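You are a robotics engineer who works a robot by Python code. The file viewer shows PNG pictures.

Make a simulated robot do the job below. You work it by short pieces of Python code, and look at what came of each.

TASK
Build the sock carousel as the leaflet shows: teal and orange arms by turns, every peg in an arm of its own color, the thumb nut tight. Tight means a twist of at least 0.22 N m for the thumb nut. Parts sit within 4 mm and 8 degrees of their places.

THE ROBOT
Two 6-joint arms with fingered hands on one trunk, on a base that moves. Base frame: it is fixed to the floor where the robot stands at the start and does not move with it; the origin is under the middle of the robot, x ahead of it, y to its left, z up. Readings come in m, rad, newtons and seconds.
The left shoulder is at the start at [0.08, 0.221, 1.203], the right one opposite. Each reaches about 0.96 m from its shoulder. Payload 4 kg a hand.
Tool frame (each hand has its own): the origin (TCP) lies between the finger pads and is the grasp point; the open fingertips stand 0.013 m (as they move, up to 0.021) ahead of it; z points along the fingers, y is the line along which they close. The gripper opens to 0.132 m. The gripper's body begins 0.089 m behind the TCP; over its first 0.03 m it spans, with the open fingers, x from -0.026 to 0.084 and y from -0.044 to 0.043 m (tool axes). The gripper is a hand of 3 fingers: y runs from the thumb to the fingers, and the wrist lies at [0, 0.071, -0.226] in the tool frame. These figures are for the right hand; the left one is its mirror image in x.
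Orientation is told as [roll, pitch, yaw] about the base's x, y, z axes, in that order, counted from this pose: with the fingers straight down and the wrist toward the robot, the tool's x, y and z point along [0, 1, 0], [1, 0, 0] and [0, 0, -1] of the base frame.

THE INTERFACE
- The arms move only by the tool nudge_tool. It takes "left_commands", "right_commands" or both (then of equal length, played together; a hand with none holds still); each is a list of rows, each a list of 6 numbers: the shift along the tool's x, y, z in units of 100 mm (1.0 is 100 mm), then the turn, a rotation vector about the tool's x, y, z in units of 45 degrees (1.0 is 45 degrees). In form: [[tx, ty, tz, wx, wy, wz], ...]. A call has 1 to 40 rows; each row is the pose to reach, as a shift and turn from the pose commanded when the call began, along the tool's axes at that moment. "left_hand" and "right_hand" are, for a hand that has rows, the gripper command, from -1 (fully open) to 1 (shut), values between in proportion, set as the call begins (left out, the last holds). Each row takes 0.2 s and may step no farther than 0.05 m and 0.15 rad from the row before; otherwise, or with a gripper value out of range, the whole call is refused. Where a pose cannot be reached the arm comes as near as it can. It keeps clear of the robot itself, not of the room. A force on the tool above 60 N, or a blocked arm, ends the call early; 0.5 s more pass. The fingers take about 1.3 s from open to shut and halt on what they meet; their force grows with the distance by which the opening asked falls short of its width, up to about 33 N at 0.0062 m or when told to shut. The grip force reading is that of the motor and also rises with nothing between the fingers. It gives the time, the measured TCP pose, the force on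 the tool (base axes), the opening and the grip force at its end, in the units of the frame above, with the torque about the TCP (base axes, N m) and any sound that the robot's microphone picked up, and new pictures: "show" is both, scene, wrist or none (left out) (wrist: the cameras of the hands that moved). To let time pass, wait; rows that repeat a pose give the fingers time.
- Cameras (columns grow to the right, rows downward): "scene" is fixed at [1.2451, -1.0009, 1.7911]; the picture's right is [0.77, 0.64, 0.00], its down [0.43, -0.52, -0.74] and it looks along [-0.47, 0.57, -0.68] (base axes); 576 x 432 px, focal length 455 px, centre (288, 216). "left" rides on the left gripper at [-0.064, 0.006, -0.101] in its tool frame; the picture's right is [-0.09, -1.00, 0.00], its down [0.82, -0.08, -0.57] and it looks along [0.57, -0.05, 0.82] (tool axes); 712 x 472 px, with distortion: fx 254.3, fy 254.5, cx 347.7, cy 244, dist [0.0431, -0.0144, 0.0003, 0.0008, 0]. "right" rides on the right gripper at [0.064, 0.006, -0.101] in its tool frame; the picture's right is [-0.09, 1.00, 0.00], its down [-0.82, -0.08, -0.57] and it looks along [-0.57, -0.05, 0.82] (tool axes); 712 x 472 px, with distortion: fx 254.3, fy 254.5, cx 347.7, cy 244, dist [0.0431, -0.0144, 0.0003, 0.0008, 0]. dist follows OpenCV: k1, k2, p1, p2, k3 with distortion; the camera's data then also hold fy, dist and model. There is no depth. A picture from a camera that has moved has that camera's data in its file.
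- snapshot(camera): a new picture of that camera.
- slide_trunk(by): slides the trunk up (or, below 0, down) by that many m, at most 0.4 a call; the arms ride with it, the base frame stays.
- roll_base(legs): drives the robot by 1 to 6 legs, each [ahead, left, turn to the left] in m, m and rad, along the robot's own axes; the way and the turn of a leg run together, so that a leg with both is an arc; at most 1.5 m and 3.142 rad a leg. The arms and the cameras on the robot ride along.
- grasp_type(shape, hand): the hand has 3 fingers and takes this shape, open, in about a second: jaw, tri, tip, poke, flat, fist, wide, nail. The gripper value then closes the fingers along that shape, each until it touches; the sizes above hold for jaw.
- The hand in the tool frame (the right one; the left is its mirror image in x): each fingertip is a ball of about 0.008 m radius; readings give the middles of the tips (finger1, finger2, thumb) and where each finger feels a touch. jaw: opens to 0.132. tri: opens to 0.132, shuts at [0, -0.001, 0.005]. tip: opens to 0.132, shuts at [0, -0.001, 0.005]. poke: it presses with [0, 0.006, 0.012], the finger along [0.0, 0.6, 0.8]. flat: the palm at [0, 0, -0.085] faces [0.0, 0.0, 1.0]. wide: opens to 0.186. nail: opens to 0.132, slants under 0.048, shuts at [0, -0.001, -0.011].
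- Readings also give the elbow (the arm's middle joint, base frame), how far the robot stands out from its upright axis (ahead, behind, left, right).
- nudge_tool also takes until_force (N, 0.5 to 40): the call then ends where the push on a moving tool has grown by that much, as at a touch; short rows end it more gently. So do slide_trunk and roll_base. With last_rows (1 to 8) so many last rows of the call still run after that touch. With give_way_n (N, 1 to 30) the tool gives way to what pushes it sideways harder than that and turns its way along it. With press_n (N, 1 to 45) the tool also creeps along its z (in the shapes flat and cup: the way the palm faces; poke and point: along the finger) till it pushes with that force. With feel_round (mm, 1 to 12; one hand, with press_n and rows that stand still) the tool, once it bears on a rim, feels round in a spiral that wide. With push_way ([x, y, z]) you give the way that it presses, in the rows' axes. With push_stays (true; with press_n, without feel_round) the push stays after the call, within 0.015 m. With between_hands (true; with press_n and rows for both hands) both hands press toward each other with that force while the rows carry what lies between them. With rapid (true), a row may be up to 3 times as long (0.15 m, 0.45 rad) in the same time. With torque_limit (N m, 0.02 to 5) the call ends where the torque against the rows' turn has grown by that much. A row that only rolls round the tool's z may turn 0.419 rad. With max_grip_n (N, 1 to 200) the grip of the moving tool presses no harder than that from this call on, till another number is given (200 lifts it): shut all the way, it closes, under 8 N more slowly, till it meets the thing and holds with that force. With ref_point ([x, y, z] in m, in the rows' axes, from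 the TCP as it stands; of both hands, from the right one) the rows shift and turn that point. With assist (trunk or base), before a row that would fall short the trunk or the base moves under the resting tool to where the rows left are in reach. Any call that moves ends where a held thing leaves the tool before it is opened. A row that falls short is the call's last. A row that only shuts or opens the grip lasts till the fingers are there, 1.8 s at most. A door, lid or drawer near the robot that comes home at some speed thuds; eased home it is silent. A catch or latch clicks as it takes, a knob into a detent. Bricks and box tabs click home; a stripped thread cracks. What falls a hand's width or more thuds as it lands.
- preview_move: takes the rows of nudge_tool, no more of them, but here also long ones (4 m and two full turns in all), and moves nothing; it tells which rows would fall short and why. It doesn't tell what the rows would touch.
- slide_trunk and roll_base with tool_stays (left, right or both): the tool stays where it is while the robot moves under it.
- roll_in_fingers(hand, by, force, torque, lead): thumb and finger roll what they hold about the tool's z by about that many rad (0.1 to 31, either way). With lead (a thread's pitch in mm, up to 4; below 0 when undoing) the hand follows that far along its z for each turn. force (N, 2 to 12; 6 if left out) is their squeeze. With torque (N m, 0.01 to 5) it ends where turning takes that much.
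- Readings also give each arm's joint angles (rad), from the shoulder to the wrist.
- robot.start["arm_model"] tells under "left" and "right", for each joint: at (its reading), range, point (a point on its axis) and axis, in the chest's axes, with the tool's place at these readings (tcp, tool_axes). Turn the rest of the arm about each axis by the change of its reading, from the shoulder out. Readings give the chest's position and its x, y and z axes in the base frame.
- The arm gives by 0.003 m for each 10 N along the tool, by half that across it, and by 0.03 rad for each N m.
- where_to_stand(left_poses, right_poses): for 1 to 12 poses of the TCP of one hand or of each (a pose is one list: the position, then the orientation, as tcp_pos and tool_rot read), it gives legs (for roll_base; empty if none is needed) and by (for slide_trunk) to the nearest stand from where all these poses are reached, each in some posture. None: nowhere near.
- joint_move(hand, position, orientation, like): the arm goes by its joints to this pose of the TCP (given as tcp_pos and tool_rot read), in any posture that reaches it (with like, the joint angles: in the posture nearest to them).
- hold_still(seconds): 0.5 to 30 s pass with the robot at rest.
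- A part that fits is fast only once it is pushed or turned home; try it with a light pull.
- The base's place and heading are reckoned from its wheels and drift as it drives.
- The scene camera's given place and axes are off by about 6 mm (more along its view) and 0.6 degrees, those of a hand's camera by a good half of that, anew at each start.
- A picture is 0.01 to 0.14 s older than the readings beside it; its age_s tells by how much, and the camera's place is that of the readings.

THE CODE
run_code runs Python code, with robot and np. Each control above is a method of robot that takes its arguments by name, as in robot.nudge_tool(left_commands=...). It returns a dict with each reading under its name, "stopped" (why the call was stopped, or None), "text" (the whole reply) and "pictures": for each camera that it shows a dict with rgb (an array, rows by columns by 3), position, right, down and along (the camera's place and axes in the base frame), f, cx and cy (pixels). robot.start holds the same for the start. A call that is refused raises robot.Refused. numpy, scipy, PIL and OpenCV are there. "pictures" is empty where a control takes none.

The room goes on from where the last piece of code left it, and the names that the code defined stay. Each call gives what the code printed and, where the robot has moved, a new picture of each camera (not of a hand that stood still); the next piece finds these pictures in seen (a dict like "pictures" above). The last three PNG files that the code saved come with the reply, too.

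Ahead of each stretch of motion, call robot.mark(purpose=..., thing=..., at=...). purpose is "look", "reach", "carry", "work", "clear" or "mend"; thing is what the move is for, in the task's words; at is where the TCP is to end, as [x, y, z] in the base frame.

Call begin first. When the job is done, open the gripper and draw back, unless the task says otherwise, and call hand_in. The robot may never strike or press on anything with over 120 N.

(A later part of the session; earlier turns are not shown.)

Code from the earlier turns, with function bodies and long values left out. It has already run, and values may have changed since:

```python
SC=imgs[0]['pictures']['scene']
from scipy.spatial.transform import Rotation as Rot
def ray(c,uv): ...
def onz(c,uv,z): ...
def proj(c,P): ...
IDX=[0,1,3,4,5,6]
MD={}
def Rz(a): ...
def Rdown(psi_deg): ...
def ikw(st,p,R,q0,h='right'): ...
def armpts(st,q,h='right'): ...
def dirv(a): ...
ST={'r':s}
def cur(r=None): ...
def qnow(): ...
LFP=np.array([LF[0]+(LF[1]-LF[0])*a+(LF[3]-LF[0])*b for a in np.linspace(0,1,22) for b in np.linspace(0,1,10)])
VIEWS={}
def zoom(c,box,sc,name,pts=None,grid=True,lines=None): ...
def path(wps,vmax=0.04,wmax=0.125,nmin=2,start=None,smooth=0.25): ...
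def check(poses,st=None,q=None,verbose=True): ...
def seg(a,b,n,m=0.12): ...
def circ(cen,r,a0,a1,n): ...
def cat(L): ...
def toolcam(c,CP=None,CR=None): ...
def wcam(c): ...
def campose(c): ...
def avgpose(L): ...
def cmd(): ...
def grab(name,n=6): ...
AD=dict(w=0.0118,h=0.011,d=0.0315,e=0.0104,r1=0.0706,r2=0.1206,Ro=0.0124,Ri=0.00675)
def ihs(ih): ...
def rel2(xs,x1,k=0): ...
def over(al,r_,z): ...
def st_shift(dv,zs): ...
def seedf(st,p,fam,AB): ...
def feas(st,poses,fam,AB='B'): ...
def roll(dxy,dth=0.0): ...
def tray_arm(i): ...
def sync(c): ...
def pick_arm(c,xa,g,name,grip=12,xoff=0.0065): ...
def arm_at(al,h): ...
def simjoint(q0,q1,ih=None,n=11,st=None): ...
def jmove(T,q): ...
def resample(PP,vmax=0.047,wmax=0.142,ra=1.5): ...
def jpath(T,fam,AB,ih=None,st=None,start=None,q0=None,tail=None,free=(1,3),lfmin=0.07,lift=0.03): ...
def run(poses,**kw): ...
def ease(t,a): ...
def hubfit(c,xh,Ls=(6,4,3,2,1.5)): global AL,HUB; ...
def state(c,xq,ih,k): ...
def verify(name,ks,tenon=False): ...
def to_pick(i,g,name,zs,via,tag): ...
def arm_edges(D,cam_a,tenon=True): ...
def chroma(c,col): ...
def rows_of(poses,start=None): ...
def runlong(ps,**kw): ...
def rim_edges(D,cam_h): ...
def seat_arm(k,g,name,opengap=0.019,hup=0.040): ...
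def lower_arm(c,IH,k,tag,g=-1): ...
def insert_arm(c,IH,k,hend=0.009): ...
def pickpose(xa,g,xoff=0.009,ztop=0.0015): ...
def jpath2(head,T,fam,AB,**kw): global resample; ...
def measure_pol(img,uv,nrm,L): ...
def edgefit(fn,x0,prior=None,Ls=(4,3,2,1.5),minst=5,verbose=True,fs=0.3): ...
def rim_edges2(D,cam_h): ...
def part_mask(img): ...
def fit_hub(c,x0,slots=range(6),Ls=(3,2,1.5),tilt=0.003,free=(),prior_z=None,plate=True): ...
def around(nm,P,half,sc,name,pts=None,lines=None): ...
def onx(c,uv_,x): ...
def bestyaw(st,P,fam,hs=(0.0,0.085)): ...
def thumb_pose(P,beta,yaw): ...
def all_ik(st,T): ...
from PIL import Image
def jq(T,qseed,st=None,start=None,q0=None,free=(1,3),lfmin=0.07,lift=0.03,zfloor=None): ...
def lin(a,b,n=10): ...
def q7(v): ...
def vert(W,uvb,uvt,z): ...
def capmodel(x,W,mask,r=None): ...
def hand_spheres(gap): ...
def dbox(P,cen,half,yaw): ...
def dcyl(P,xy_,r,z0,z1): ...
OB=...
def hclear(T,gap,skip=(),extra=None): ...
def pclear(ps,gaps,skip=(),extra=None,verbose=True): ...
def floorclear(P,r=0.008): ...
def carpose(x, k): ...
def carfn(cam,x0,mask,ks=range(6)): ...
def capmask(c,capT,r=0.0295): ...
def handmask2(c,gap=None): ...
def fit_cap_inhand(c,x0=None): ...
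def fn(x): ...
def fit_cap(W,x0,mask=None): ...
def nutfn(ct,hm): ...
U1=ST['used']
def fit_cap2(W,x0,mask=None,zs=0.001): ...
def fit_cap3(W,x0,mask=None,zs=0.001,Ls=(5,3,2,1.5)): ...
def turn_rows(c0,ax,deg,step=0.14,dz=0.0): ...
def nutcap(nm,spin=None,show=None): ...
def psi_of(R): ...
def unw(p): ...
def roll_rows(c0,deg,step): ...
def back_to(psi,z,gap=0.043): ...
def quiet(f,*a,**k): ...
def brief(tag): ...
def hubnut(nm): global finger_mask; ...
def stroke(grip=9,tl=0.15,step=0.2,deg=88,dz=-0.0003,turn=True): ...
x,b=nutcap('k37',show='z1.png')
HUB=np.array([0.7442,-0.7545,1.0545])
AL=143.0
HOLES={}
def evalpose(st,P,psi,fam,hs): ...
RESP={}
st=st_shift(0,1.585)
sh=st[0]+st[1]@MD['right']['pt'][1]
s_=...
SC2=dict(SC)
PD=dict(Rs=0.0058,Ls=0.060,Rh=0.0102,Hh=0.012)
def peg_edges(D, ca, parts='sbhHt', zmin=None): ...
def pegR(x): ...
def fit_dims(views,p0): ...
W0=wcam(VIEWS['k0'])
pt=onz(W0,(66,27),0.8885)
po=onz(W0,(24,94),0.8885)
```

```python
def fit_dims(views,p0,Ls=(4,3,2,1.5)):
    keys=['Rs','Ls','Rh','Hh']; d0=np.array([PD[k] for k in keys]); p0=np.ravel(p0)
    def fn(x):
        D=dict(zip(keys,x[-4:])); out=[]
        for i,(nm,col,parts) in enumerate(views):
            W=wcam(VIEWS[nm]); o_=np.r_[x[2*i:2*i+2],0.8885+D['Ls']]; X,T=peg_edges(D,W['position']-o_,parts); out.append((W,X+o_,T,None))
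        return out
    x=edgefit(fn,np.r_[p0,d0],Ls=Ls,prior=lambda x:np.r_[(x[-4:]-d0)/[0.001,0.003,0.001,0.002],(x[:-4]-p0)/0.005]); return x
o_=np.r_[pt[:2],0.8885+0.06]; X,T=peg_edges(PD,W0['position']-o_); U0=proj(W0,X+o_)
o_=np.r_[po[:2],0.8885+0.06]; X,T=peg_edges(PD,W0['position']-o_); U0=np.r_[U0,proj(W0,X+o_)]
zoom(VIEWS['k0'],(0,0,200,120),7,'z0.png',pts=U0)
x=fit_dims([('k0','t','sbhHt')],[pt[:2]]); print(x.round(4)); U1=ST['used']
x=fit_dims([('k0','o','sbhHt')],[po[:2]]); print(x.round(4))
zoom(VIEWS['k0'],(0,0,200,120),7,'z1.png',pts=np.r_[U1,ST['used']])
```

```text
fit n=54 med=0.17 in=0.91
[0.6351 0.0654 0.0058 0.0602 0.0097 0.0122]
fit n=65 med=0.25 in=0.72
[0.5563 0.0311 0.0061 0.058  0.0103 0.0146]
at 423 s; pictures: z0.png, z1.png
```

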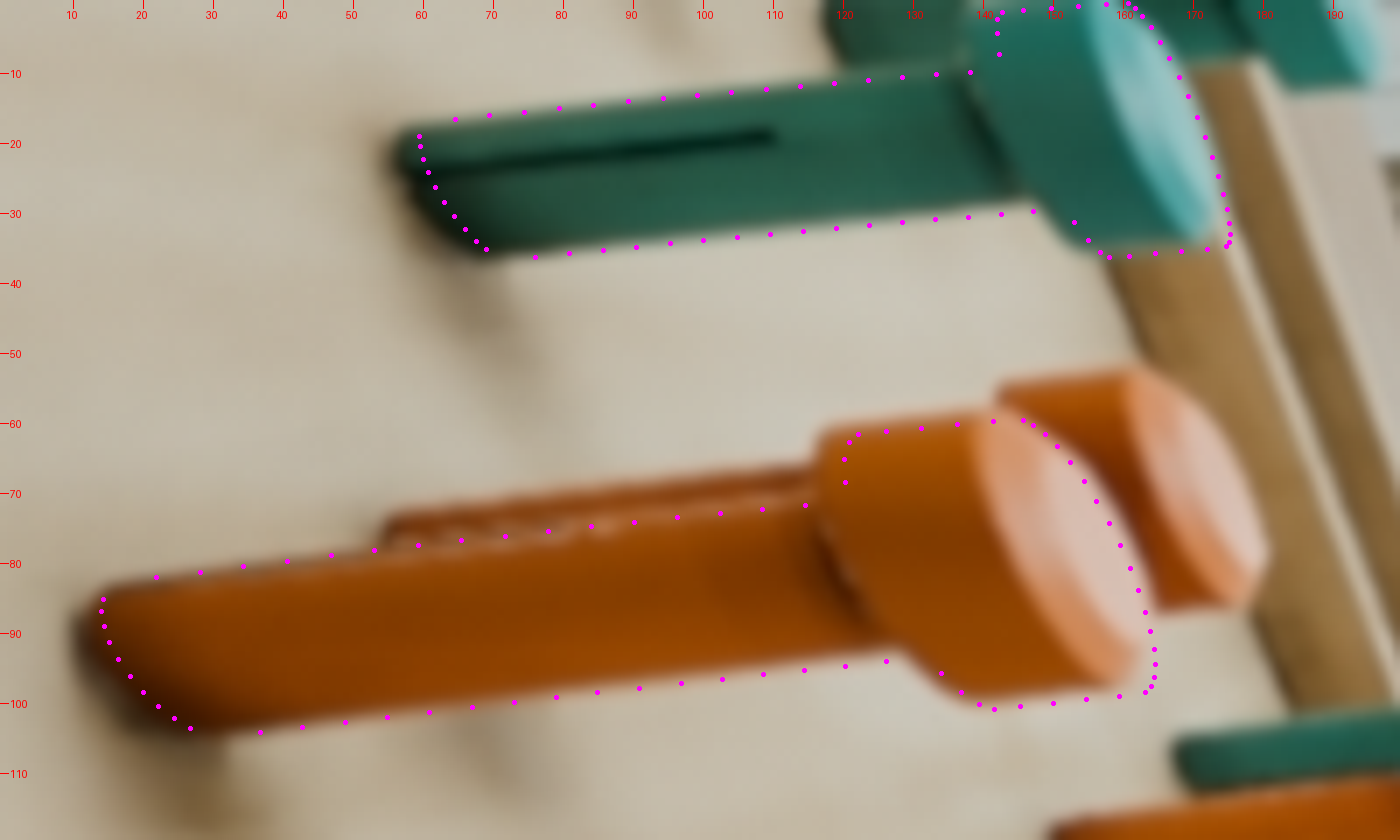

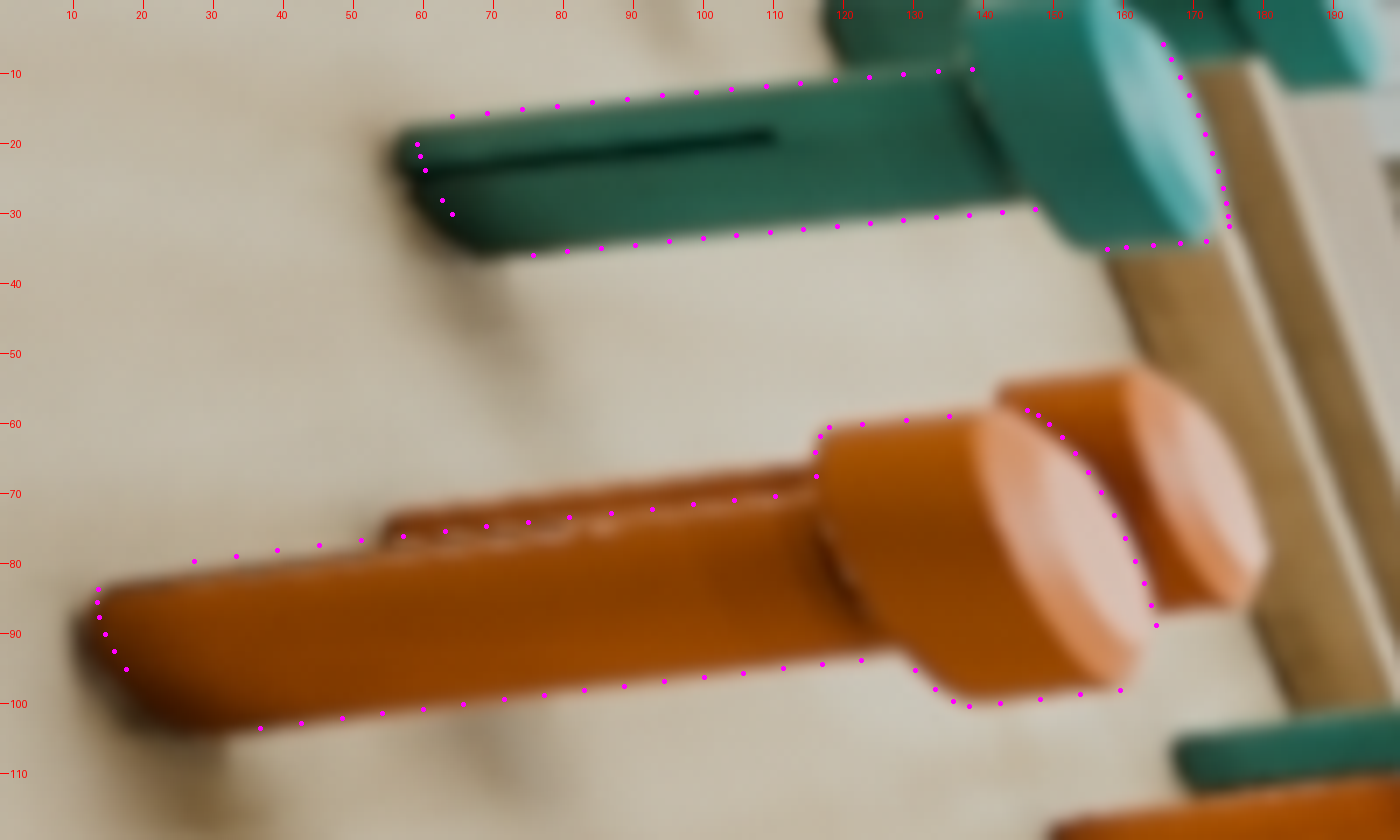

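```python
PD=dict(Rs=0.0057,Ls=0.059,Rh=0.0099,Hh=0.013)
PX={'o0':(329.5,142),'o1':(340,146.8),'t0':(355.4,146.2),'o2':(381.2,149.5),'t1':(393,157.3),'o3':(343.2,162),'o4':(358.3,165.4),'o5':(355.3,176.3),'t2':(376.5,172.5),'t3':(338.9,183.9),'t4':(311.3,199),'t5':(325.5,209.4)}
A=np.array([onz(SC2,(310.7,152),0.953)[:2],onz(SC2,(342.3,169.3),0.953)[:2],onz(SC2,(300.3,199),0.953)[:2],onz(SC2,PX['o0'],0.961)[:2],onz(SC2,PX['t0'],0.961)[:2]])
Bq=np.array([(0.5355,-0.0415),(0.6665,-0.050),(0.656,-0.238),(0.556,0.031),(0.635,0.0654)])
print((Bq-A).round(4)); off=(Bq-A).mean(0)
PEGS={k:onz(SC2,v,0.961)[:2]+off for k,v in PX.items()}
for k,v in PEGS.items(): print(k,v.round(3))
print([ (k,round(min(np.linalg.norm(PEGS[k]-PEGS[j]) for j in PEGS if j!=k),3)) for k in PEGS])
for dv,zs,names in ((0,1.52,['t4','t5','t3','t2']),(0,1.57,['t4','t5','t3','t2']),(0.10,1.585,['t0','t1','o0','o1','o2','o3','o4','o5']),(-0.05,1.46,['o3','o4','o5'])):
    st=st_shift(dv,zs); sh=st[0]+st[1]@MD['right']['pt'][1]
    for k in names:
        P=np.r_[PEGS[k],0.96]; az=np.degrees(np.arctan2(P[1]-sh[1],P[0]-sh[0])); row=[]
        for rel in (80,95,110,125,140,155):
            f=evalpose(st,P,az+rel,1,(0,0.11))
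            if f and f[0]>0.08 and f[2]>0.42:
                cl=hclear((P,Rdown(az+rel)),0.032,skip=(k,'leaf','car'))[0]
                row.append('%d(%d):m%.2f %s %.0f'%(rel,az+rel,f[0],cl[0],cl[1]*1e3))
        print(dv,zs,k,'|',' | '.join(row))
```

```text
[[ 0.0103 -0.0233]
 [ 0.0103 -0.0203]
 [ 0.0115 -0.0163]
 [ 0.0114 -0.0262]
 [ 0.0115 -0.0254]]
o0 [0.556 0.035]
o1 [0.598 0.034]
t0 [0.634 0.069]
o2 [0.709 0.106]
t1 [0.76  0.092]
o3 [ 0.654 -0.028]
o4 [ 0.699 -0.014]
o5 [ 0.722 -0.065]
t2 [ 0.761 -0.009]
t3 [ 0.706 -0.126]
t4 [ 0.685 -0.232]
t5 [ 0.742 -0.242]
[('o0', np.float64(0.042)), ('o1', np.float64(0.042)), ('t0', np.float64(0.05)), ('o2', np.float64(0.053)), ('t1', np.float64(0.053)), ('o3', np.float64(0.048)), ('o4', np.float64(0.048)), ('o5', np.float64(0.057)), ('t2', np.float64(0.062)), ('t3', np.float64(0.063)), ('t4', np.float64(0.058)), ('t5', np.float64(0.058))]
0 1.52 t4 | 110(123):m0.14 rack -3 | 125(138):m0.28 rack -5 | 140(153):m0.40 rack -6 | 155(168):m0.29 rack -5
0 1.52 t5 | 110(120):m0.18 t4 14 | 125(135):m0.32 t4 7 | 140(150):m0.44 t4 5 | 155(165):m0.29 t4 7
0 1.52 t3 | 110(135):m0.18 rack 8 | 125(150):m0.32 rack 7 | 140(165):m0.44 rack 7 | 155(180):m0.29 rack 8
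0 1.52 t2 | 95(128):m0.18 o4 21 | 110(143):m0.31 o4 13 | 125(158):m0.44 o4 9 | 140(173):m0.56 o4 10 | 155(188):m0.32 o4 11
0 1.57 t4 | 95(108):m0.09 rack 0 | 110(123):m0.25 rack -3 | 125(138):m0.40 rack -5 | 140(153):m0.53 rack -6 | 155(168):m0.34 rack -5
0 1.57 t5 | 95(105):m0.14 t4 21 | 110(120):m0.29 t4 14 | 125(135):m0.43 t4 7 | 140(150):m0.56 t4 5 | 155(165):m0.34 t4 7
0 1.57 t3 | 95(120):m0.14 rack 11 | 110(135):m0.29 rack 8 | 125(150):m0.43 rack 7 | 140(165):m0.56 rack 7 | 155(180):m0.34 rack 8
0 1.57 t2 | 80(113):m0.15 o4 28 | 95(128):m0.28 o4 21 | 110(143):m0.42 o4 13 | 125(158):m0.55 o4 9 | 140(173):m0.64 o4 10 | 155(188):m0.36 o4 11
0.1 1.585 t0 | 95(136):m0.15 o1 26 | 110(151):m0.31 o1 19 | 125(166):m0.45 o1 12 | 140(181):m0.59 o1 4 | 155(196):m0.35 o1 -1
0.1 1.585 t1 | 80(114):m0.15 o2 10 | 95(129):m0.29 o2 3 | 110(144):m0.43 o2 1 | 125(159):m0.57 o2 3 | 140(174):m0.65 o2 2 | 155(189):m0.37 o2 1
0.1 1.585 o0 | 95(140):m0.10 o1 8 | 110(155):m0.26 o1 -0 | 125(170):m0.42 o1 -5 | 140(185):m0.49 o1 -6 | 155(200):m0.37 o1 -1
0.1 1.585 o1 | 95(136):m0.11 o0 -2 | 110(151):m0.27 o0 -7 | 125(166):m0.43 o0 -7 | 140(181):m0.57 o0 -3 | 155(196):m0.36 o0 -7
0.1 1.585 o2 | 80(119):m0.10 t1 19 | 95(134):m0.24 t1 12 | 110(149):m0.38 t1 5 | 125(164):m0.53 t1 2 | 140(179):m0.63 t1 5 | 155(194):m0.36 t1 11
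0.1 1.585 o3 | 95(124):m0.12 rack -6 | 110(139):m0.28 rack -0 | 125(154):m0.43 rack 6 | 140(169):m0.57 rack 3 | 155(184):m0.36 rack -3
0.1 1.585 o4 | 95(123):m0.16 o5 7 | 110(138):m0.31 o3 11 | 125(153):m0.46 o3 3 | 140(168):m0.59 o3 -2 | 155(183):m0.35 o3 -3
0.1 1.585 o5 | 95(116):m0.16 o4 8 | 110(131):m0.31 o4 4 | 125(146):m0.46 o4 6 | 140(161):m0.59 o4 12 | 155(176):m0.35 o4 19
-0.05 1.46 o3 | 110(152):m0.12 rack 5 | 125(167):m0.24 rack 4 | 140(182):m0.34 rack -2 | 155(197):m0.25 rack -6
-0.05 1.46 o4 | 110(150):m0.18 o3 5 | 125(165):m0.30 o3 -2 | 140(180):m0.40 o3 -3 | 155(195):m0.26 o3 1
-0.05 1.46 o5 | 110(144):m0.16 o4 5 | 125(159):m0.28 o4 11 | 140(174):m0.38 o4 19 | 155(189):m0.26 rack 19
at 423 s; pictures: none, as the robot has not moved
```

```python
for nm,pj1,pj2 in (('k26',(429,200),(497,242)),('k24',(454.5,199),(520,244)),('k14',(488,200),(549,249))):
    ct=toolcam(VIEWS[nm]); o=ct['position']; out=[]
    for p,xx in ((pj1,0.012+0.0095),(pj2,0.012+0.011)):
        v=ray(ct,p); out.append((o+v*(xx-o[0])/v[0])[1:].round(4))
    print(nm,VIEWS[nm]['tips'][0],out)
def arm_outline(n=3):
    D=AD; w=D['w']/2; L=[]; a=np.degrees(np.arcsin(w/D['Ro'])); xr=np.sqrt(D['Ro']**2-w**2)
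    L+=[seg([0.004,-w,0],[D['r1']-xr,-w,0],24,0.04),circ([D['r1'],0,0],D['Ro'],180+a+8,360-a-8,10),seg([D['r1']+xr,-w,0],[D['r2']-xr,-w,0],10,0.1),
        circ([D['r2'],0,0],D['Ro'],180+a+8,540-a-8,28),seg([D['r2']-xr,w,0],[D['r1']+xr,w,0],10,0.1),circ([D['r1'],0,0],D['Ro'],a+8,180-a-8,10),seg([D['r1']-xr,w,0],[0.004,w,0],24,0.04)]
    for rr in (D['r1'],D['r2']):
        X,T=circ([rr,0,0],D['Ri'],0,345,24); L.append((X,-T))
    return cat(L)
AOX,AOT=arm_outline()
def in_arm2d(P,m=0.0):
    D=AD; d1=np.hypot(P[...,0]-D['r1'],P[...,1]); d2=np.hypot(P[...,0]-D['r2'],P[...,1])
    body=((np.abs(P[...,1])<D['w']/2-m)&(P[...,0]>-0.01)&(P[...,0]<D['r2']))|(d1<D['Ro']-m)|(d2<D['Ro']-m)
    return body&(d1>D['Ri']+m)&(d2>D['Ri']+m)
def arm_sil(ca):
    N=np.c_[AOT[:,1],-AOT[:,0]]; face=((ca[:2]-AOX[:,:2])*N).sum(1)>0
    X=AOX.copy(); X[face,2]=-AD['h']
    # ray test a little outside of the outline
    Q=X.copy(); Q[:,:2]+=N*0.0012; ok=np.ones(len(X),bool)
    for z in np.linspace(0,-AD['h'],9):
        t=(z-ca[2])/(Q[:,2]-ca[2]); ok&=~in_arm2d(ca+(Q-ca)*t[:,None])
    return X[ok],AOT[ok]
def armT(x): return np.array(x[:3]),Rz(x[3])
def fit_arm2(c,k,mask,x0=None,zs=0.001,Ls=(6,4,3,2,1.5),mode='chroma',verbose=True):
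    col='t' if k%2==0 else 'o'; W=wcam(chroma(c,col) if mode=='chroma' else c); a=AL+60*k
    x0=np.r_[HUB[:2]+0.029*dirv(a)[:2],1.0665,np.radians(a)] if x0 is None else x0
    o_,Ra=armT(x0); X,T=arm_sil(Ra.T@(W['position']-o_))
    def fn(x):
        o_,Ra=armT(x); return [(W,X@Ra.T+o_,T@Ra.T,mask)]
    return edgefit(fn,x0,prior=lambda x:0.3*np.r_[(x[2]-x0[2])/zs,(x[3]-x0[3])/0.02,(x[:2]-x0[:2])/0.005],Ls=Ls,verbose=verbose)
def rings(x): return [x[:3]+Rz(x[3])@[AD[r],0,0] for r in ('r1','r2')]
for nm in ('k22','k27','k37'):
    c=VIEWS[nm]; 
    if nm=='k22': c['tcp']=avgpose([c['read'],campose(c)])
    mk=handmask2(c,c['tips'][0][1]-c['tips'][2][1]-0.016); UU=[]
    for k in range(6):
        out=[]
        for mode in ('chroma','rgb'):
            try:
                x=fit_arm2(c,k,mk,mode=mode,verbose=False,zs=0.003); rg=rings(x); out.append('%s n=%d in %s out %s z %.4f'%(mode,len(ST['used']),((rg[0]-HOLES['%s%di'%('to'[k%2],round((AL+60*k)%360))])[:2]*1e3).round(1),((rg[1]-HOLES['%s%do'%('to'[k%2],round((AL+60*k)%360))])[:2]*1e3).round(1),x[2]))
                if mode=='chroma': UU.append(ST['used'])
            except Exception as e: out.append('fail')
        print(nm,k,' || '.join(out))
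    if nm=='k22': zoom(c,(80,0,630,340),2.6,'z1.png',pts=np.concatenate(UU)); zoom(chroma(c,'o'),(80,0,630,340),2.6,'z2.png')
```

```text
k26 [0.0128 0.0205 0.0048] [array([ 0.0339, -0.0128]), array([ 0.044 , -0.0456])]
k24 [0.0113 0.0303 0.0048] [array([ 0.0433, -0.0139]), array([ 0.0492, -0.0473])]
k14 [0.0113 0.0473 0.0051] [array([ 0.0543, -0.0171]), array([ 0.0548, -0.0503])]
k22 0 chroma n=91 in [-8.2  9.7] out [-9.   9.2] z 1.0543 || rgb n=100 in [-3.9  5. ] out [-4.6  4.8] z 1.0597
k22 1 chroma n=99 in [-13.6   1.4] out [-13.6   0.4] z 1.0507 || rgb n=107 in [-4.2  1.2] out [-4.1  0.1] z 1.0601
k22 2 chroma n=58 in [-1.3 -0.9] out [-0.4 -1.4] z 1.0595 || rgb n=60 in [-0.4 -0.2] out [-0.1 -0.7] z 1.0638
k22 3 chroma n=83 in [2.7 1.5] out [3.2 1.5] z 1.0589 || rgb n=84 in [0.9 1. ] out [1.  0.4] z 1.0642
k22 4 chroma n=98 in [2.7 6.3] out [3.3 5.8] z 1.0587 || rgb n=115 in [1.6 4.7] out [2.3 4.3] z 1.0608
k22 5 chroma n=49 in [-1.3  9.4] out [-0.9  9.7] z 1.0584 || rgb n=102 in [-0.8  8.9] out [-0.7  9.3] z 1.0582
Traceback (most recent call last):
  File "code161", line 47, in <module>
    if nm=='k22': zoom(c,(80,0,630,340),2.6,'z1.png',pts=np.concatenate(UU)); zoom(chroma(c,'o'),(80,0,630,340),2.6,'z2.png')
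                                                                              ~~~~^^^^^^^^^^^^^^^^^^^^^^^^^^^^^^^^^^^^^^^^^^^
  File "code14", line 10, in zoom
    im=Image.fromarray(c['rgb']).crop(box); im=im.resize((int(im.width*sc),int(im.height*sc)),Image.BICUBIC)
       ~~~~~~~~~~~~~~~^^^^^^^^^^
TypeError: Cannot handle this data type: (1, 1, 3), <f8
at 423 s; pictures: z1.png
```

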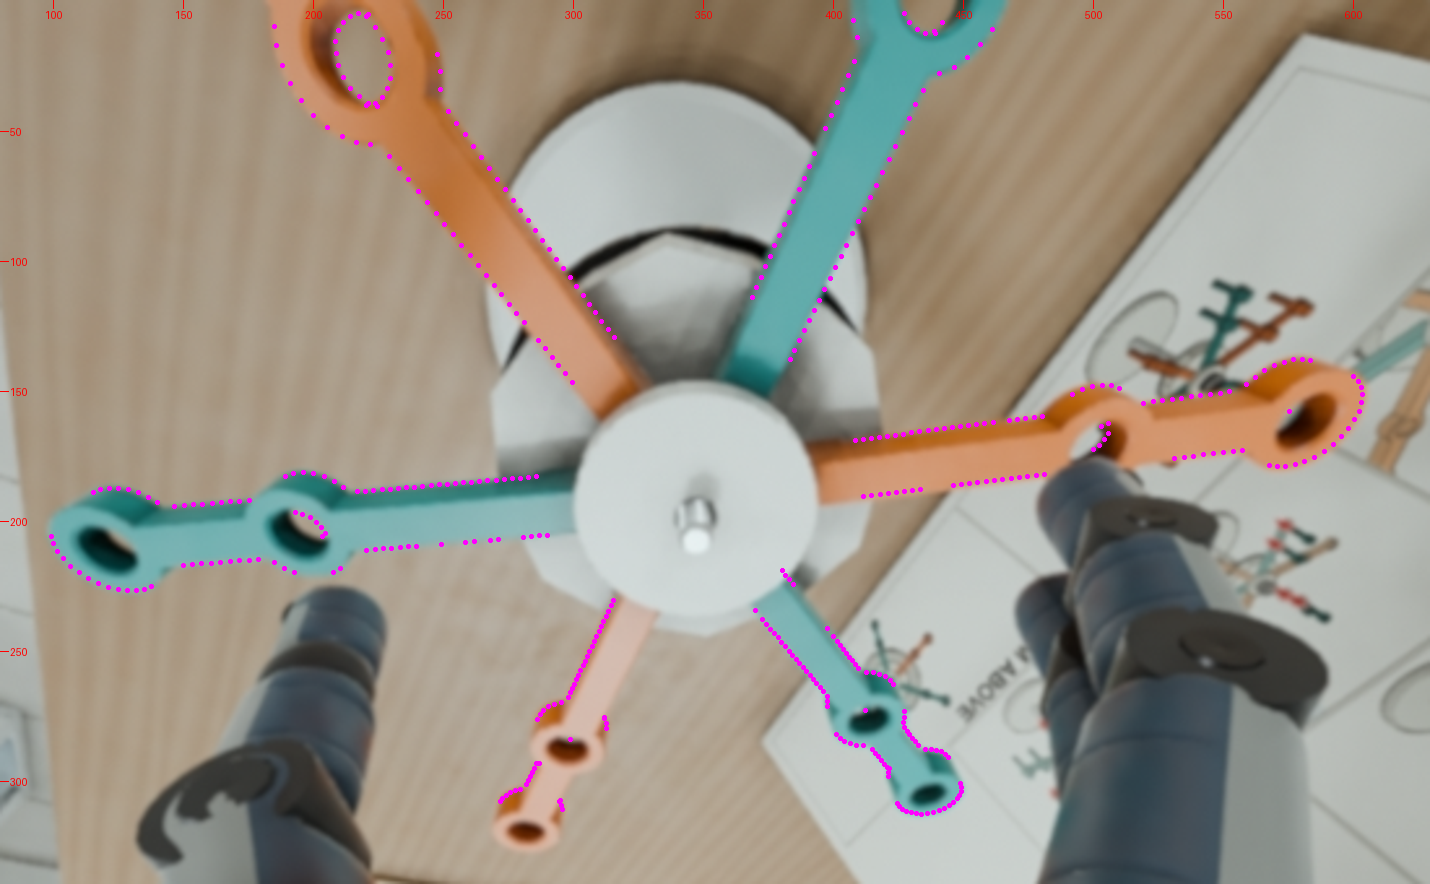

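```python
def armT(x): return np.array(x[:3]),Rz(x[3])@Rot.from_rotvec([0,x[4],0]).as_matrix()
def fit_arm2(c,k,mask,x0=None,zs=0.001,ps_=0.01,Ls=(6,4,3,2,1.5),mode='rgb',verbose=True,top=True):
    col='t' if k%2==0 else 'o'; W=wcam(chroma(c,col) if mode=='chroma' else c); a=AL+60*k
    x0=np.r_[HUB[:2]+0.029*dirv(a)[:2],1.0665,np.radians(a),0.0] if x0 is None else x0
    o_,Ra=armT(x0); ca=Ra.T@(W['position']-o_); X,T=arm_sil(ca)
    if top and mode=='rgb':
        # top rim of the holes on the far side, where the wall shows wide enough
        m_=np.arange(len(AOX))>=len(AOX)-48; N=np.c_[AOT[:,1],-AOT[:,0]]; v=ca[:2]-AOX[:,:2]; wide=(v*N).sum(1)/ca[2]*AD['h']>0.0022
        near=((v*N).sum(1)<0)&m_
        X=np.r_[X,AOX[m_&wide],AOX[near]]; T=np.r_[T,AOT[m_&wide],AOT[near]]
    def fn(x):
        o_,Ra=armT(x); return [(W,X@Ra.T+o_,T@Ra.T,mask)]
    return edgefit(fn,x0,prior=lambda x:0.3*np.r_[(x[2]-x0[2])/zs,(x[3]-x0[3])/0.02,(x[:2]-x0[:2])/0.005,(x[4]-x0[4])/ps_],Ls=Ls,verbose=verbose)
def rings(x):
    o_,Ra=armT(x); return [o_+Ra@[AD[r],0,0] for r in ('r1','r2')]
def hname(k,io_): return '%s%d%s'%('to'[k%2],round((AL+60*k)%360),io_)
for nm in ('k37','k35','n10'):
    c=VIEWS[nm]; c['tcp']=avgpose([c['read'],campose(c)])
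    mk=handmask2(c,c['tips'][0][1]-c['tips'][2][1]-0.016); UU=[]
    for k in range(6):
        out=[]
        for zs,pp in ((0.0002,0.03),(0.0002,0.0005)):
            try:
                x=fit_arm2(c,k,mk,verbose=False,zs=zs,ps_=pp); rg=rings(x); out.append('n=%d in %s out %s z %.4f p %.3f'%(len(ST['used']),((rg[0]-HOLES[hname(k,'i')])[:2]*1e3).round(1),((rg[1]-HOLES[hname(k,'o')])[:2]*1e3).round(1),x[2],x[4]))
                if pp>0.01: UU.append(ST['used'])
            except Exception as e: out.append('fail')
        print(nm,k,' || '.join(out))
    if nm=='k37': zoom(c,(20,0,640,380),2.3,'z1.png',pts=np.concatenate(UU))
```

```text
k37 0 n=79 in [-0.3  3.6] out [-0.6  3.8] z 1.0631 p -0.018 || n=79 in [0.3 2.2] out [0.1 2.6] z 1.0665 p -0.000
k37 1 n=103 in [0.3 0.6] out [ 0.7 -0.6] z 1.0610 p -0.086 || n=100 in [-0.7  0.7] out [-1.1  0.6] z 1.0654 p -0.000
k37 2 n=55 in [ 0.4 -0.9] out [ 0.3 -1.3] z 1.0665 p 0.008 || n=55 in [ 0.3 -0.8] out [ 0.1 -1.1] z 1.0664 p 0.000
k37 3 n=159 in [ 2.9 -0.5] out [ 2.7 -1.3] z 1.0631 p -0.024 || n=159 in [ 2.8 -0.5] out [ 2.7 -1.3] z 1.0632 p -0.023
k37 4 n=31 in [2.4 0.3] out [2.8 0.4] z 1.0665 p -0.002 || n=31 in [2.5 0.5] out [2.9 0.6] z 1.0665 p -0.000
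k37 5 n=125 in [1.8 1.1] out [2.2 1.4] z 1.0664 p -0.008 || n=125 in [1.8 1.1] out [2.2 1.5] z 1.0665 p -0.008
k35 0 n=0 in [0. 0.] out [-0.3  0.2] z 1.0665 p 0.000 || n=0 in [0. 0.] out [-0.3  0.2] z 1.0665 p 0.000
k35 1 n=157 in [-1.2  0.8] out [-1.3  0.1] z 1.0635 p -0.015 || n=156 in [-0.4  0.4] out [-0.6 -0. ] z 1.0659 p -0.000
k35 2 n=45 in [ 0.6 -0.2] out [ 0.9 -0.5] z 1.0665 p -0.045 || n=46 in [ 0.6 -0.1] out [ 0.9 -0.5] z 1.0681 p -0.000
k35 3 n=160 in [2.8 1.1] out [2.9 0.5] z 1.0621 p -0.027 || n=160 in [2.8 1.1] out [2.8 0.5] z 1.0622 p -0.027
k35 4 n=24 in [1.3 1.7] out [1.6 2. ] z 1.0665 p -0.004 || n=24 in [1.8 1.9] out [2.1 2.3] z 1.0665 p -0.000
k35 5 n=138 in [0.9 4.9] out [1.1 5.3] z 1.0626 p -0.020 || n=138 in [0.9 4.7] out [1.1 5.1] z 1.0628 p -0.020
n10 0 n=141 in [-0.7  1. ] out [-1.   1.2] z 1.0664 p 0.000 || n=141 in [-0.7  1. ] out [-1.   1.2] z 1.0664 p 0.000
n10 1 n=0 in [0. 0.] out [-0.4 -0.2] z 1.0665 p 0.000 || n=0 in [0. 0.] out [-0.4 -0.2] z 1.0665 p 0.000
n10 2 n=161 in [-1.4 -1.4] out [-0.8 -1.8] z 1.0623 p -0.022 || n=161 in [-1.4 -1.3] out [-0.8 -1.8] z 1.0623 p -0.021
n10 3 n=48 in [0.4 0.5] out [0.9 0.5] z 1.0665 p -0.009 || n=48 in [0.4 0.5] out [0.9 0.5] z 1.0665 p -0.000
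n10 4 n=141 in [0.7 1.9] out [1.2 1.9] z 1.0636 p -0.010 || n=139 in [0.6 1.6] out [1.  1.7] z 1.0650 p -0.000
n10 5 n=85 in [-0.1  1.7] out [-0.2  2.2] z 1.0665 p 0.003 || n=85 in [-0.1  1.4] out [-0.1  1.8] z 1.0664 p 0.000
at 423 s; pictures: z1.png
```

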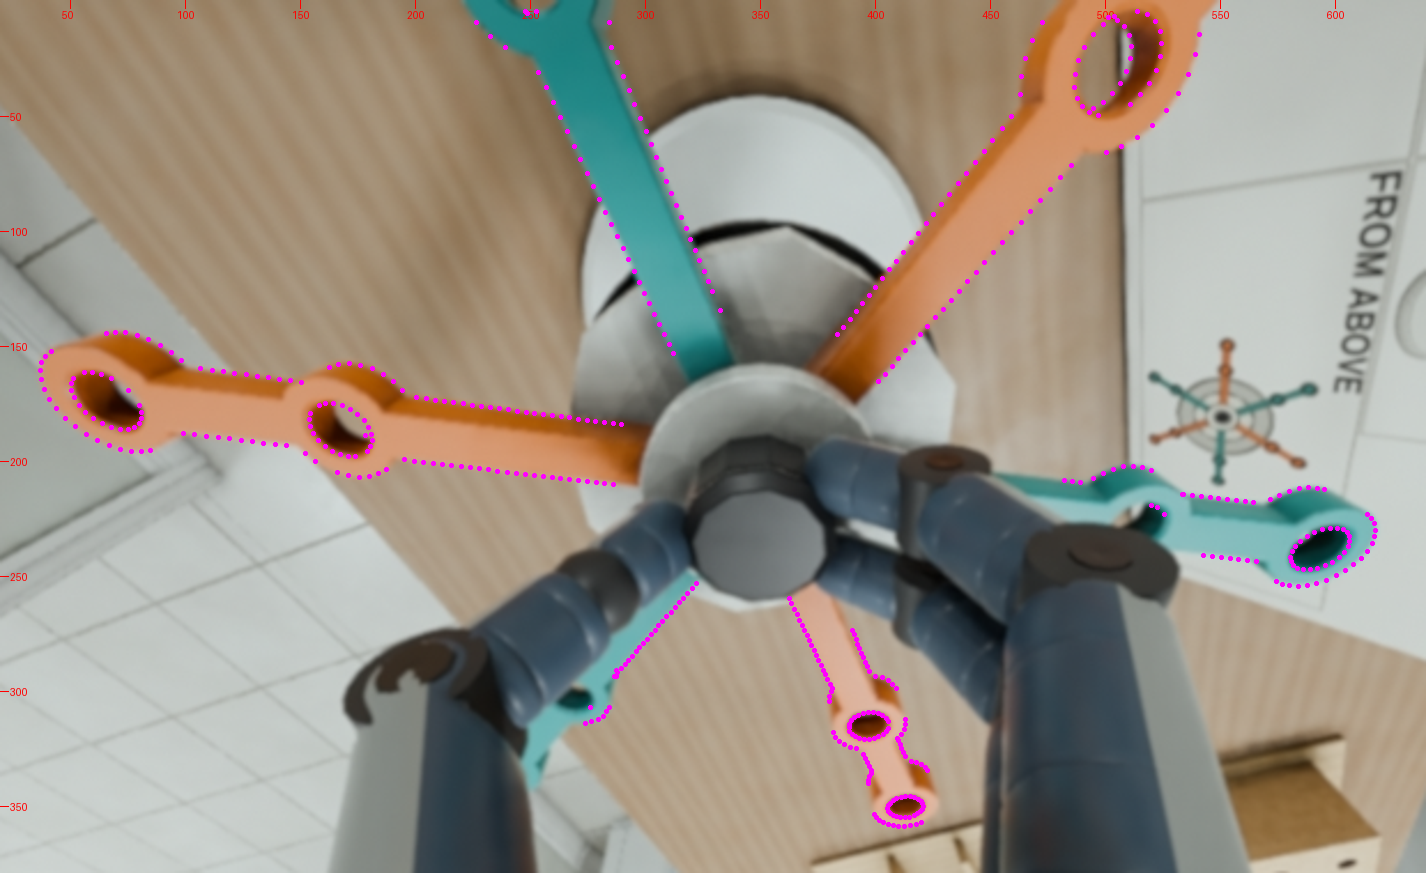

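```python
nms=['k37','k35','n10']; Ws=[wcam(VIEWS[n]) for n in nms]; MK=[handmask2(VIEWS[n],VIEWS[n]['tips'][0][1]-VIEWS[n]['tips'][2][1]-0.016) for n in nms]
def arm_pts(ca):
    X,T=arm_sil(ca); m_=np.arange(len(AOX))>=len(AOX)-48; N=np.c_[AOT[:,1],-AOT[:,0]]; v=ca[:2]-AOX[:,:2]; wide=(v*N).sum(1)/ca[2]*AD['h']>0.0022; near=((v*N).sum(1)<0)&m_
    return np.r_[X,AOX[m_&wide],AOX[near]],np.r_[T,AOT[m_&wide],AOT[near]]
def armw(x,k):
    a=np.radians(AL+60*k); return np.r_[x[:2],x[2]]+Rz(a)@[x[3],0,0],Rz(a+x[6+k])@Rot.from_rotvec([0,x[5],0]).as_matrix()
x0=np.r_[HUB[:2],1.0665,0.029,1.0,0,np.zeros(6),np.zeros(6)]
E={}
for i,W in enumerate(Ws):
    for k in range(6):
        o_,Ra=armw(x0,k); E[i,k]=arm_pts(Ra.T@(W['position']-o_))
def fn(x):
    out=[]
    for i,W in enumerate(Ws):
        dlt=np.r_[x[12+2*i:14+2*i],0]
        for k in range(6):
            o_,Ra=armw(x,k); out.append((W,x[4]*E[i,k][0]@Ra.T+o_+dlt,E[i,k][1]@Ra.T,MK[i]))
    return out
for zfix in (1.0635,1.0665,1.0695):
    xx=edgefit(lambda x:fn(np.r_[x[:2],zfix,x[3:]]),x0,prior=lambda x:0.3*np.r_[x[12:]/0.002,x[6:12]/0.02,x[2]-1.0665],Ls=(6,4,3,2,1.5))
    print(zfix,'hub',xx[:2].round(4),'r0 %.4f scale %.3f pitch %.4f'%tuple(xx[3:6]),'r1 %.4f r2 %.4f'%(xx[3]+xx[4]*AD['r1'],xx[3]+xx[4]*AD['r2']),'yaw',xx[6:12].round(3),'view offs',(xx[12:]*1e3).round(1))
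```

```text
fit n=1575 med=0.37 in=0.68
1.0635 hub [ 0.7444 -0.7526] r0 0.0313 scale 0.999 pitch -0.0150 r1 0.1019 r2 0.1518 yaw [-0.004  0.011  0.009 -0.001 -0.005 -0.012] view offs [ 0.7  0.1  0.4  0.5 -1.7 -0.6]
fit n=1578 med=0.37 in=0.68
1.0665 hub [ 0.7444 -0.7538] r0 0.0306 scale 0.978 pitch -0.0147 r1 0.0997 r2 0.1486 yaw [-0.004  0.011  0.009 -0.001 -0.005 -0.012] view offs [ 0.1 -0.   0.2  0.2 -0.3 -0.2]
fit n=1585 med=0.38 in=0.68
1.0695 hub [ 0.7445 -0.755 ] r0 0.0299 scale 0.956 pitch -0.0146 r1 0.0975 r2 0.1453 yaw [-0.004  0.01   0.009 -0.001 -0.004 -0.012] view offs [-0.8 -0.2 -0.1 -0.1  0.9  0.2]
at 423 s; pictures: none, as the robot has not moved
```

```python
ASC=0.975; RZ=1.068; HUB=np.array([0.7444,-0.7543,1.0555]); AYAW=np.array([-0.004,0.011,0.009,-0.001,-0.005,-0.012])
def ringpos(k,io_):
    a=np.radians(AL+60*k); return np.r_[HUB[:2],RZ]+Rz(a)@[0.0305,0,0]+Rz(a+AYAW[k])@[ASC*AD['r1' if io_=='i' else 'r2'],0,0]
HK={hname(k,io_):(k,io_) for k in range(6) for io_ in 'io'}
HOLES={n:ringpos(*HK[n]) for n in HK}
PLACED={}
def cardist(P):
    d=np.minimum(np.minimum(dcyl(P,HUB,0.055,1.03,1.056),dcyl(P,HUB,0.029,1.05,1.078)),dcyl(P,HUB,0.017,1.05,1.101))
    for k in range(6):
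        d=np.minimum(d,dbox(P,np.r_[HUB[:2]+0.09*dirv(AL+60*k)[:2],1.062],np.array([0.072,0.006,0.006]),AL+60*k))
    for n in HOLES: d=np.minimum(d,dcyl(P,HOLES[n],0.0122,1.056,1.068))
    return d
OB['car']=cardist
def addplaced(n):
    PLACED[n]=HOLES[n].copy(); OB['p'+n]=lambda P:dcyl(P,HOLES[n],0.010,1.06,1.084)
for k in PEGS: OB[k]=(lambda k:lambda P:np.minimum(dcyl(P,PEGS[k],0.006,0.888,0.95),dcyl(P,PEGS[k],0.010,0.9475,0.9615)))(k)
ZG=0.960; GAP=0.026; YC=0.0018
def pick_opts(k,fam,st=None):
    st=cur() if st is None else st; sh=st[0]+st[1]@MD['right']['pt'][1]; P=np.r_[PEGS[k],ZG]; az=np.degrees(np.arctan2(P[1]-sh[1],P[0]-sh[0])); out=[]
    for rel in range(80,165,10):
        psi=az+fam*rel; f=evalpose(st,P,psi,fam,(0,0.10))
        if f and f[0]>0.08 and f[2]>0.42:
            R=Rdown(psi); cl=hclear((P-R@[0,YC,0],R),GAP,skip=(k,'leaf','car'))[0]; out.append('%d(%d) m%.2f %s %.0f'%(psi,rel,f[0],cl[0],cl[1]*1e3))
    print(k,' | '.join(out))
def hole_opts(n,fam,st=None,other=True):
    st=cur() if st is None else st; sh=st[0]+st[1]@MD['right']['pt'][1]; P=HOLES[n]; az=np.degrees(np.arctan2(P[1]-sh[1],P[0]-sh[0])); out=[]
    o2=HOLES[n[:-1]+('o' if n[-1]=='i' else 'i')]
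    for rel in range(80,170,10):
        psi=az+fam*rel; f=evalpose(st,P,psi,fam,(0.012,0.125))
        if f and f[0]>0.06 and f[2]>0.3:
            R=Rdown(psi); S=hand_spheres(GAP); X=P+[0,0,0.0125]-R@[0,YC,0]+S[:,:3]@R.T; cl=(dcyl(X,o2,0.010,1.06,1.083)-S[:,3]).min()
            out.append('%d(%d) m%.2f q4 %.2f lf%.0f nb%.0f'%(psi,rel,f[0],f[2],f[1]*1e3,cl*1e3))
    print(n,' | '.join(out))
for k in ('t4','t5','t3','t1','t2'): pick_opts(k,-1)
for n in ('t23i','t23o','t263i','t263o'): hole_opts(n,-1)
print('1.53'); 
for n in ('t23i','t23o','t263i','t263o'): hole_opts(n,-1,st_shift(0,1.53))
```

```text
t4 -86(100) m0.16 rack 15 | -96(110) m0.27 rack 11 | -106(120) m0.37 rack 7 | -116(130) m0.47 rack 3 | -126(140) m0.56 rack 0 | -136(150) m0.45 rack -2 | -146(160) m0.26 rack -2
t5 -79(90) m0.11 t4 35 | -89(100) m0.21 t4 35 | -99(110) m0.31 t4 31 | -109(120) m0.41 t4 27 | -119(130) m0.50 t4 24 | -129(140) m0.59 t4 20 | -139(150) m0.44 t4 15 | -149(160) m0.26 t4 12
t3 -64(90) m0.11 rack 23 | -74(100) m0.21 o5 21 | -84(110) m0.31 o5 17 | -94(120) m0.41 o5 14 | -104(130) m0.50 o5 13 | -114(140) m0.59 o5 14 | -124(150) m0.44 rack 14 | -134(160) m0.26 rack 12
t1 -78(120) m0.41 o2 29 | -88(130) m0.57 o2 33 | -98(140) m0.67 o2 29 | -108(150) m0.51 o2 25 | -118(160) m0.30 o2 21
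t2 -46(80) m0.17 o4 30 | -56(90) m0.25 o5 33 | -66(100) m0.34 o5 28 | -76(110) m0.44 o5 24 | -86(120) m0.53 o5 21 | -96(130) m0.62 o5 19 | -106(140) m0.65 o5 18 | -116(150) m0.47 o5 19 | -126(160) m0.28 o4 19
t23i -134(100) m0.31 q4 0.37 lf175 nb5 | -144(110) m0.39 q4 0.60 lf157 nb2 | -154(120) m0.40 q4 0.73 lf134 nb0 | -164(130) m0.41 q4 0.83 lf117 nb1 | -174(140) m0.43 q4 0.91 lf104 nb4 | -184(150) m0.41 q4 0.96 lf95 nb8 | -194(160) m0.23 q4 1.00 lf88 nb12
t23o -161(130) m0.48 q4 0.53 lf168 nb4 | -171(140) m0.49 q4 0.66 lf153 nb2 | -181(150) m0.43 q4 0.74 lf139 nb1 | -191(160) m0.25 q4 0.79 lf129 nb2
t263i -169(120) m0.16 q4 0.54 lf136 nb16 | -179(130) m0.17 q4 0.68 lf120 nb20 | -189(140) m0.18 q4 0.78 lf108 nb24 | -199(150) m0.19 q4 0.84 lf100 nb28 | -209(160) m0.21 q4 0.89 lf94 nb27
t263o -202(150) m0.15 q4 0.43 lf148 nb17 | -212(160) m0.16 q4 0.54 lf138 nb13
1.53
t23i -124(90) m0.17 q4 0.43 lf167 nb10 | -134(100) m0.24 q4 0.63 lf137 nb5 | -144(110) m0.32 q4 0.77 lf113 nb2 | -154(120) m0.39 q4 0.87 lf94 nb0 | -164(130) m0.41 q4 0.95 lf79 nb1 | -174(140) m0.43 q4 1.02 lf67 nb4 | -184(150) m0.38 q4 1.07 lf59 nb8 | -194(160) m0.21 q4 1.10 lf53 nb12
t23o -141(110) m0.32 q4 0.35 lf176 nb2 | -151(120) m0.47 q4 0.59 lf150 nb4 | -161(130) m0.48 q4 0.72 lf127 nb4 | -171(140) m0.49 q4 0.81 lf110 nb2 | -181(150) m0.40 q4 0.87 lf99 nb1 | -191(160) m0.22 q4 0.92 lf91 nb2
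t263i -149(100) m0.15 q4 0.33 lf153 nb8 | -159(110) m0.15 q4 0.59 lf121 nb13 | -169(120) m0.16 q4 0.73 lf102 nb16 | -179(130) m0.17 q4 0.83 lf87 nb20 | -189(140) m0.18 q4 0.90 lf75 nb24 | -199(150) m0.19 q4 0.96 lf67 nb28 | -209(160) m0.21 q4 1.00 lf61 nb27
t263o -182(130) m0.12 q4 0.35 lf146 nb25 | -192(140) m0.13 q4 0.56 lf123 nb21 | -202(150) m0.15 q4 0.66 lf111 nb17 | -212(160) m0.16 q4 0.72 lf103 nb13
at 423 s; pictures: none, as the robot has not moved
```

```python
def okprev(ps,start=None):
    pv=robot.preview_move(right_commands=rows_of(ps[:40],start))['text']
    if not pv.startswith('every'): print(pv[:400]); return False
    return True
def transit(head,T,tail,fam,lift=0.03,lfmin=0.07,vmax=0.046,ra=2.5):
    st=cur(); q=qnow()
    for h in head: q,e=ikw(st,*h,q)
    PP,qs=quiet(jq,T,seedf(st,T[0],fam,'B'),start=head[-1],q0=q,lift=lift,free=(1,3),lfmin=lfmin)
    H=[]; a=cmd()
    for b in head: H+=lin(a,b); a=b
    Tl=[]; a=T
    for b in tail: Tl+=lin(a,b); a=b
    PP=H+PP[:-1]+Tl+[a]
    # round the corners a little
    fine=resample(PP,vmax=0.004,wmax=0.0125,ra=0.01); P=np.array([cmd()[0]]+[p for p,R in fine]); Ps=P.copy()
    for i in range(len(P)):
        w=min(5,i,len(P)-1-i); Ps[i]=P[i-w:i+w+1].mean(0)
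    return resample([cmd()]+[(Ps[i+1],fine[i][1]) for i in range(len(fine))],vmax=vmax,ra=ra)
def to_peg(k,psi,fam,up=0.04,pre=0,gap=GAP,lfmin=0.07,go_=True,lfok=0.035):
    c0=cmd(); R=Rdown(psi); G=np.r_[PEGS[k],ZG]-R@[0,YC,0]
    ps=[c0]*pre+transit([(c0[0]+[0,0,up],c0[1])],(G+[0,0,0.075],R),[(G+[0,0,0.035],R)],fam,lift=0.035,lfmin=lfmin)
    cl=pclear(ps,(gap,),verbose=False); i0=pre+3
    print('rows',len(ps),'min clear',min(cl[i0:],key=lambda kv:kv[1])); em,mm,lf,q=check(ps)
    assert min(v for _,v in cl[i0:])>0.012 and lf>lfok and len(ps)<=40 and okprev(ps)
    if go_:
        robot.mark(purpose='reach',thing=('teal' if k[0]=='t' else 'orange')+' peg',at=[float(v) for v in G])
        quiet(run,ps,gap=gap); brief('hover')
    return ps
robot.mark(purpose='clear',thing='thumb nut',at=[0.745,-0.755,1.13])
c0=cmd(); r=quiet(run,[c0,c0]+path([(c0[0]+[0,0,0.035],c0[1])],vmax=0.025,start=c0),gap=0.042); brief('off')
c=grab('k38'); sync(c); zoom(c,(150,60,560,340),3,'z2.png')
ps=to_peg('t4',-93,-1,up=0.015)
c=grab('p1h'); sync(c); Image.fromarray(c['rgb']).resize((1424,944),Image.LANCZOS).save('z1.png'); print(ST['r']['right_fingertips'])
```

```text
off t=425.8 [0.7449, -0.7536, 1.1307] psi -205 F [-0.6, 1.5, 0.1] M [-0.01, 0.03, -0.01] grip 0.1 stop None []
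sync [-0.5  0.8  0.8]
rows 18 min clear ('t4', np.float64(0.023307993931002406))
check n=18 err=0.0001 margin=0.20 leaflet=0.054 dq=0.08 qend=[ 0.69  0.06  1.69  0.69 -1.63  1.77]
hover t=430.6 [0.6863, -0.2307, 0.9951] psi -93 F [-0.7, -0.7, 0.0] M [-0.01, 0.0, 0.0] grip 0.1 stop None []
sync [1.4 0.  0.2]
[[0.012, 0.0205, 0.0048], [-0.0121, 0.02, 0.0048], [0.0001, -0.0217, 0.0046]]
at 431 s; pictures: scene, right, z2.png, z1.png
```

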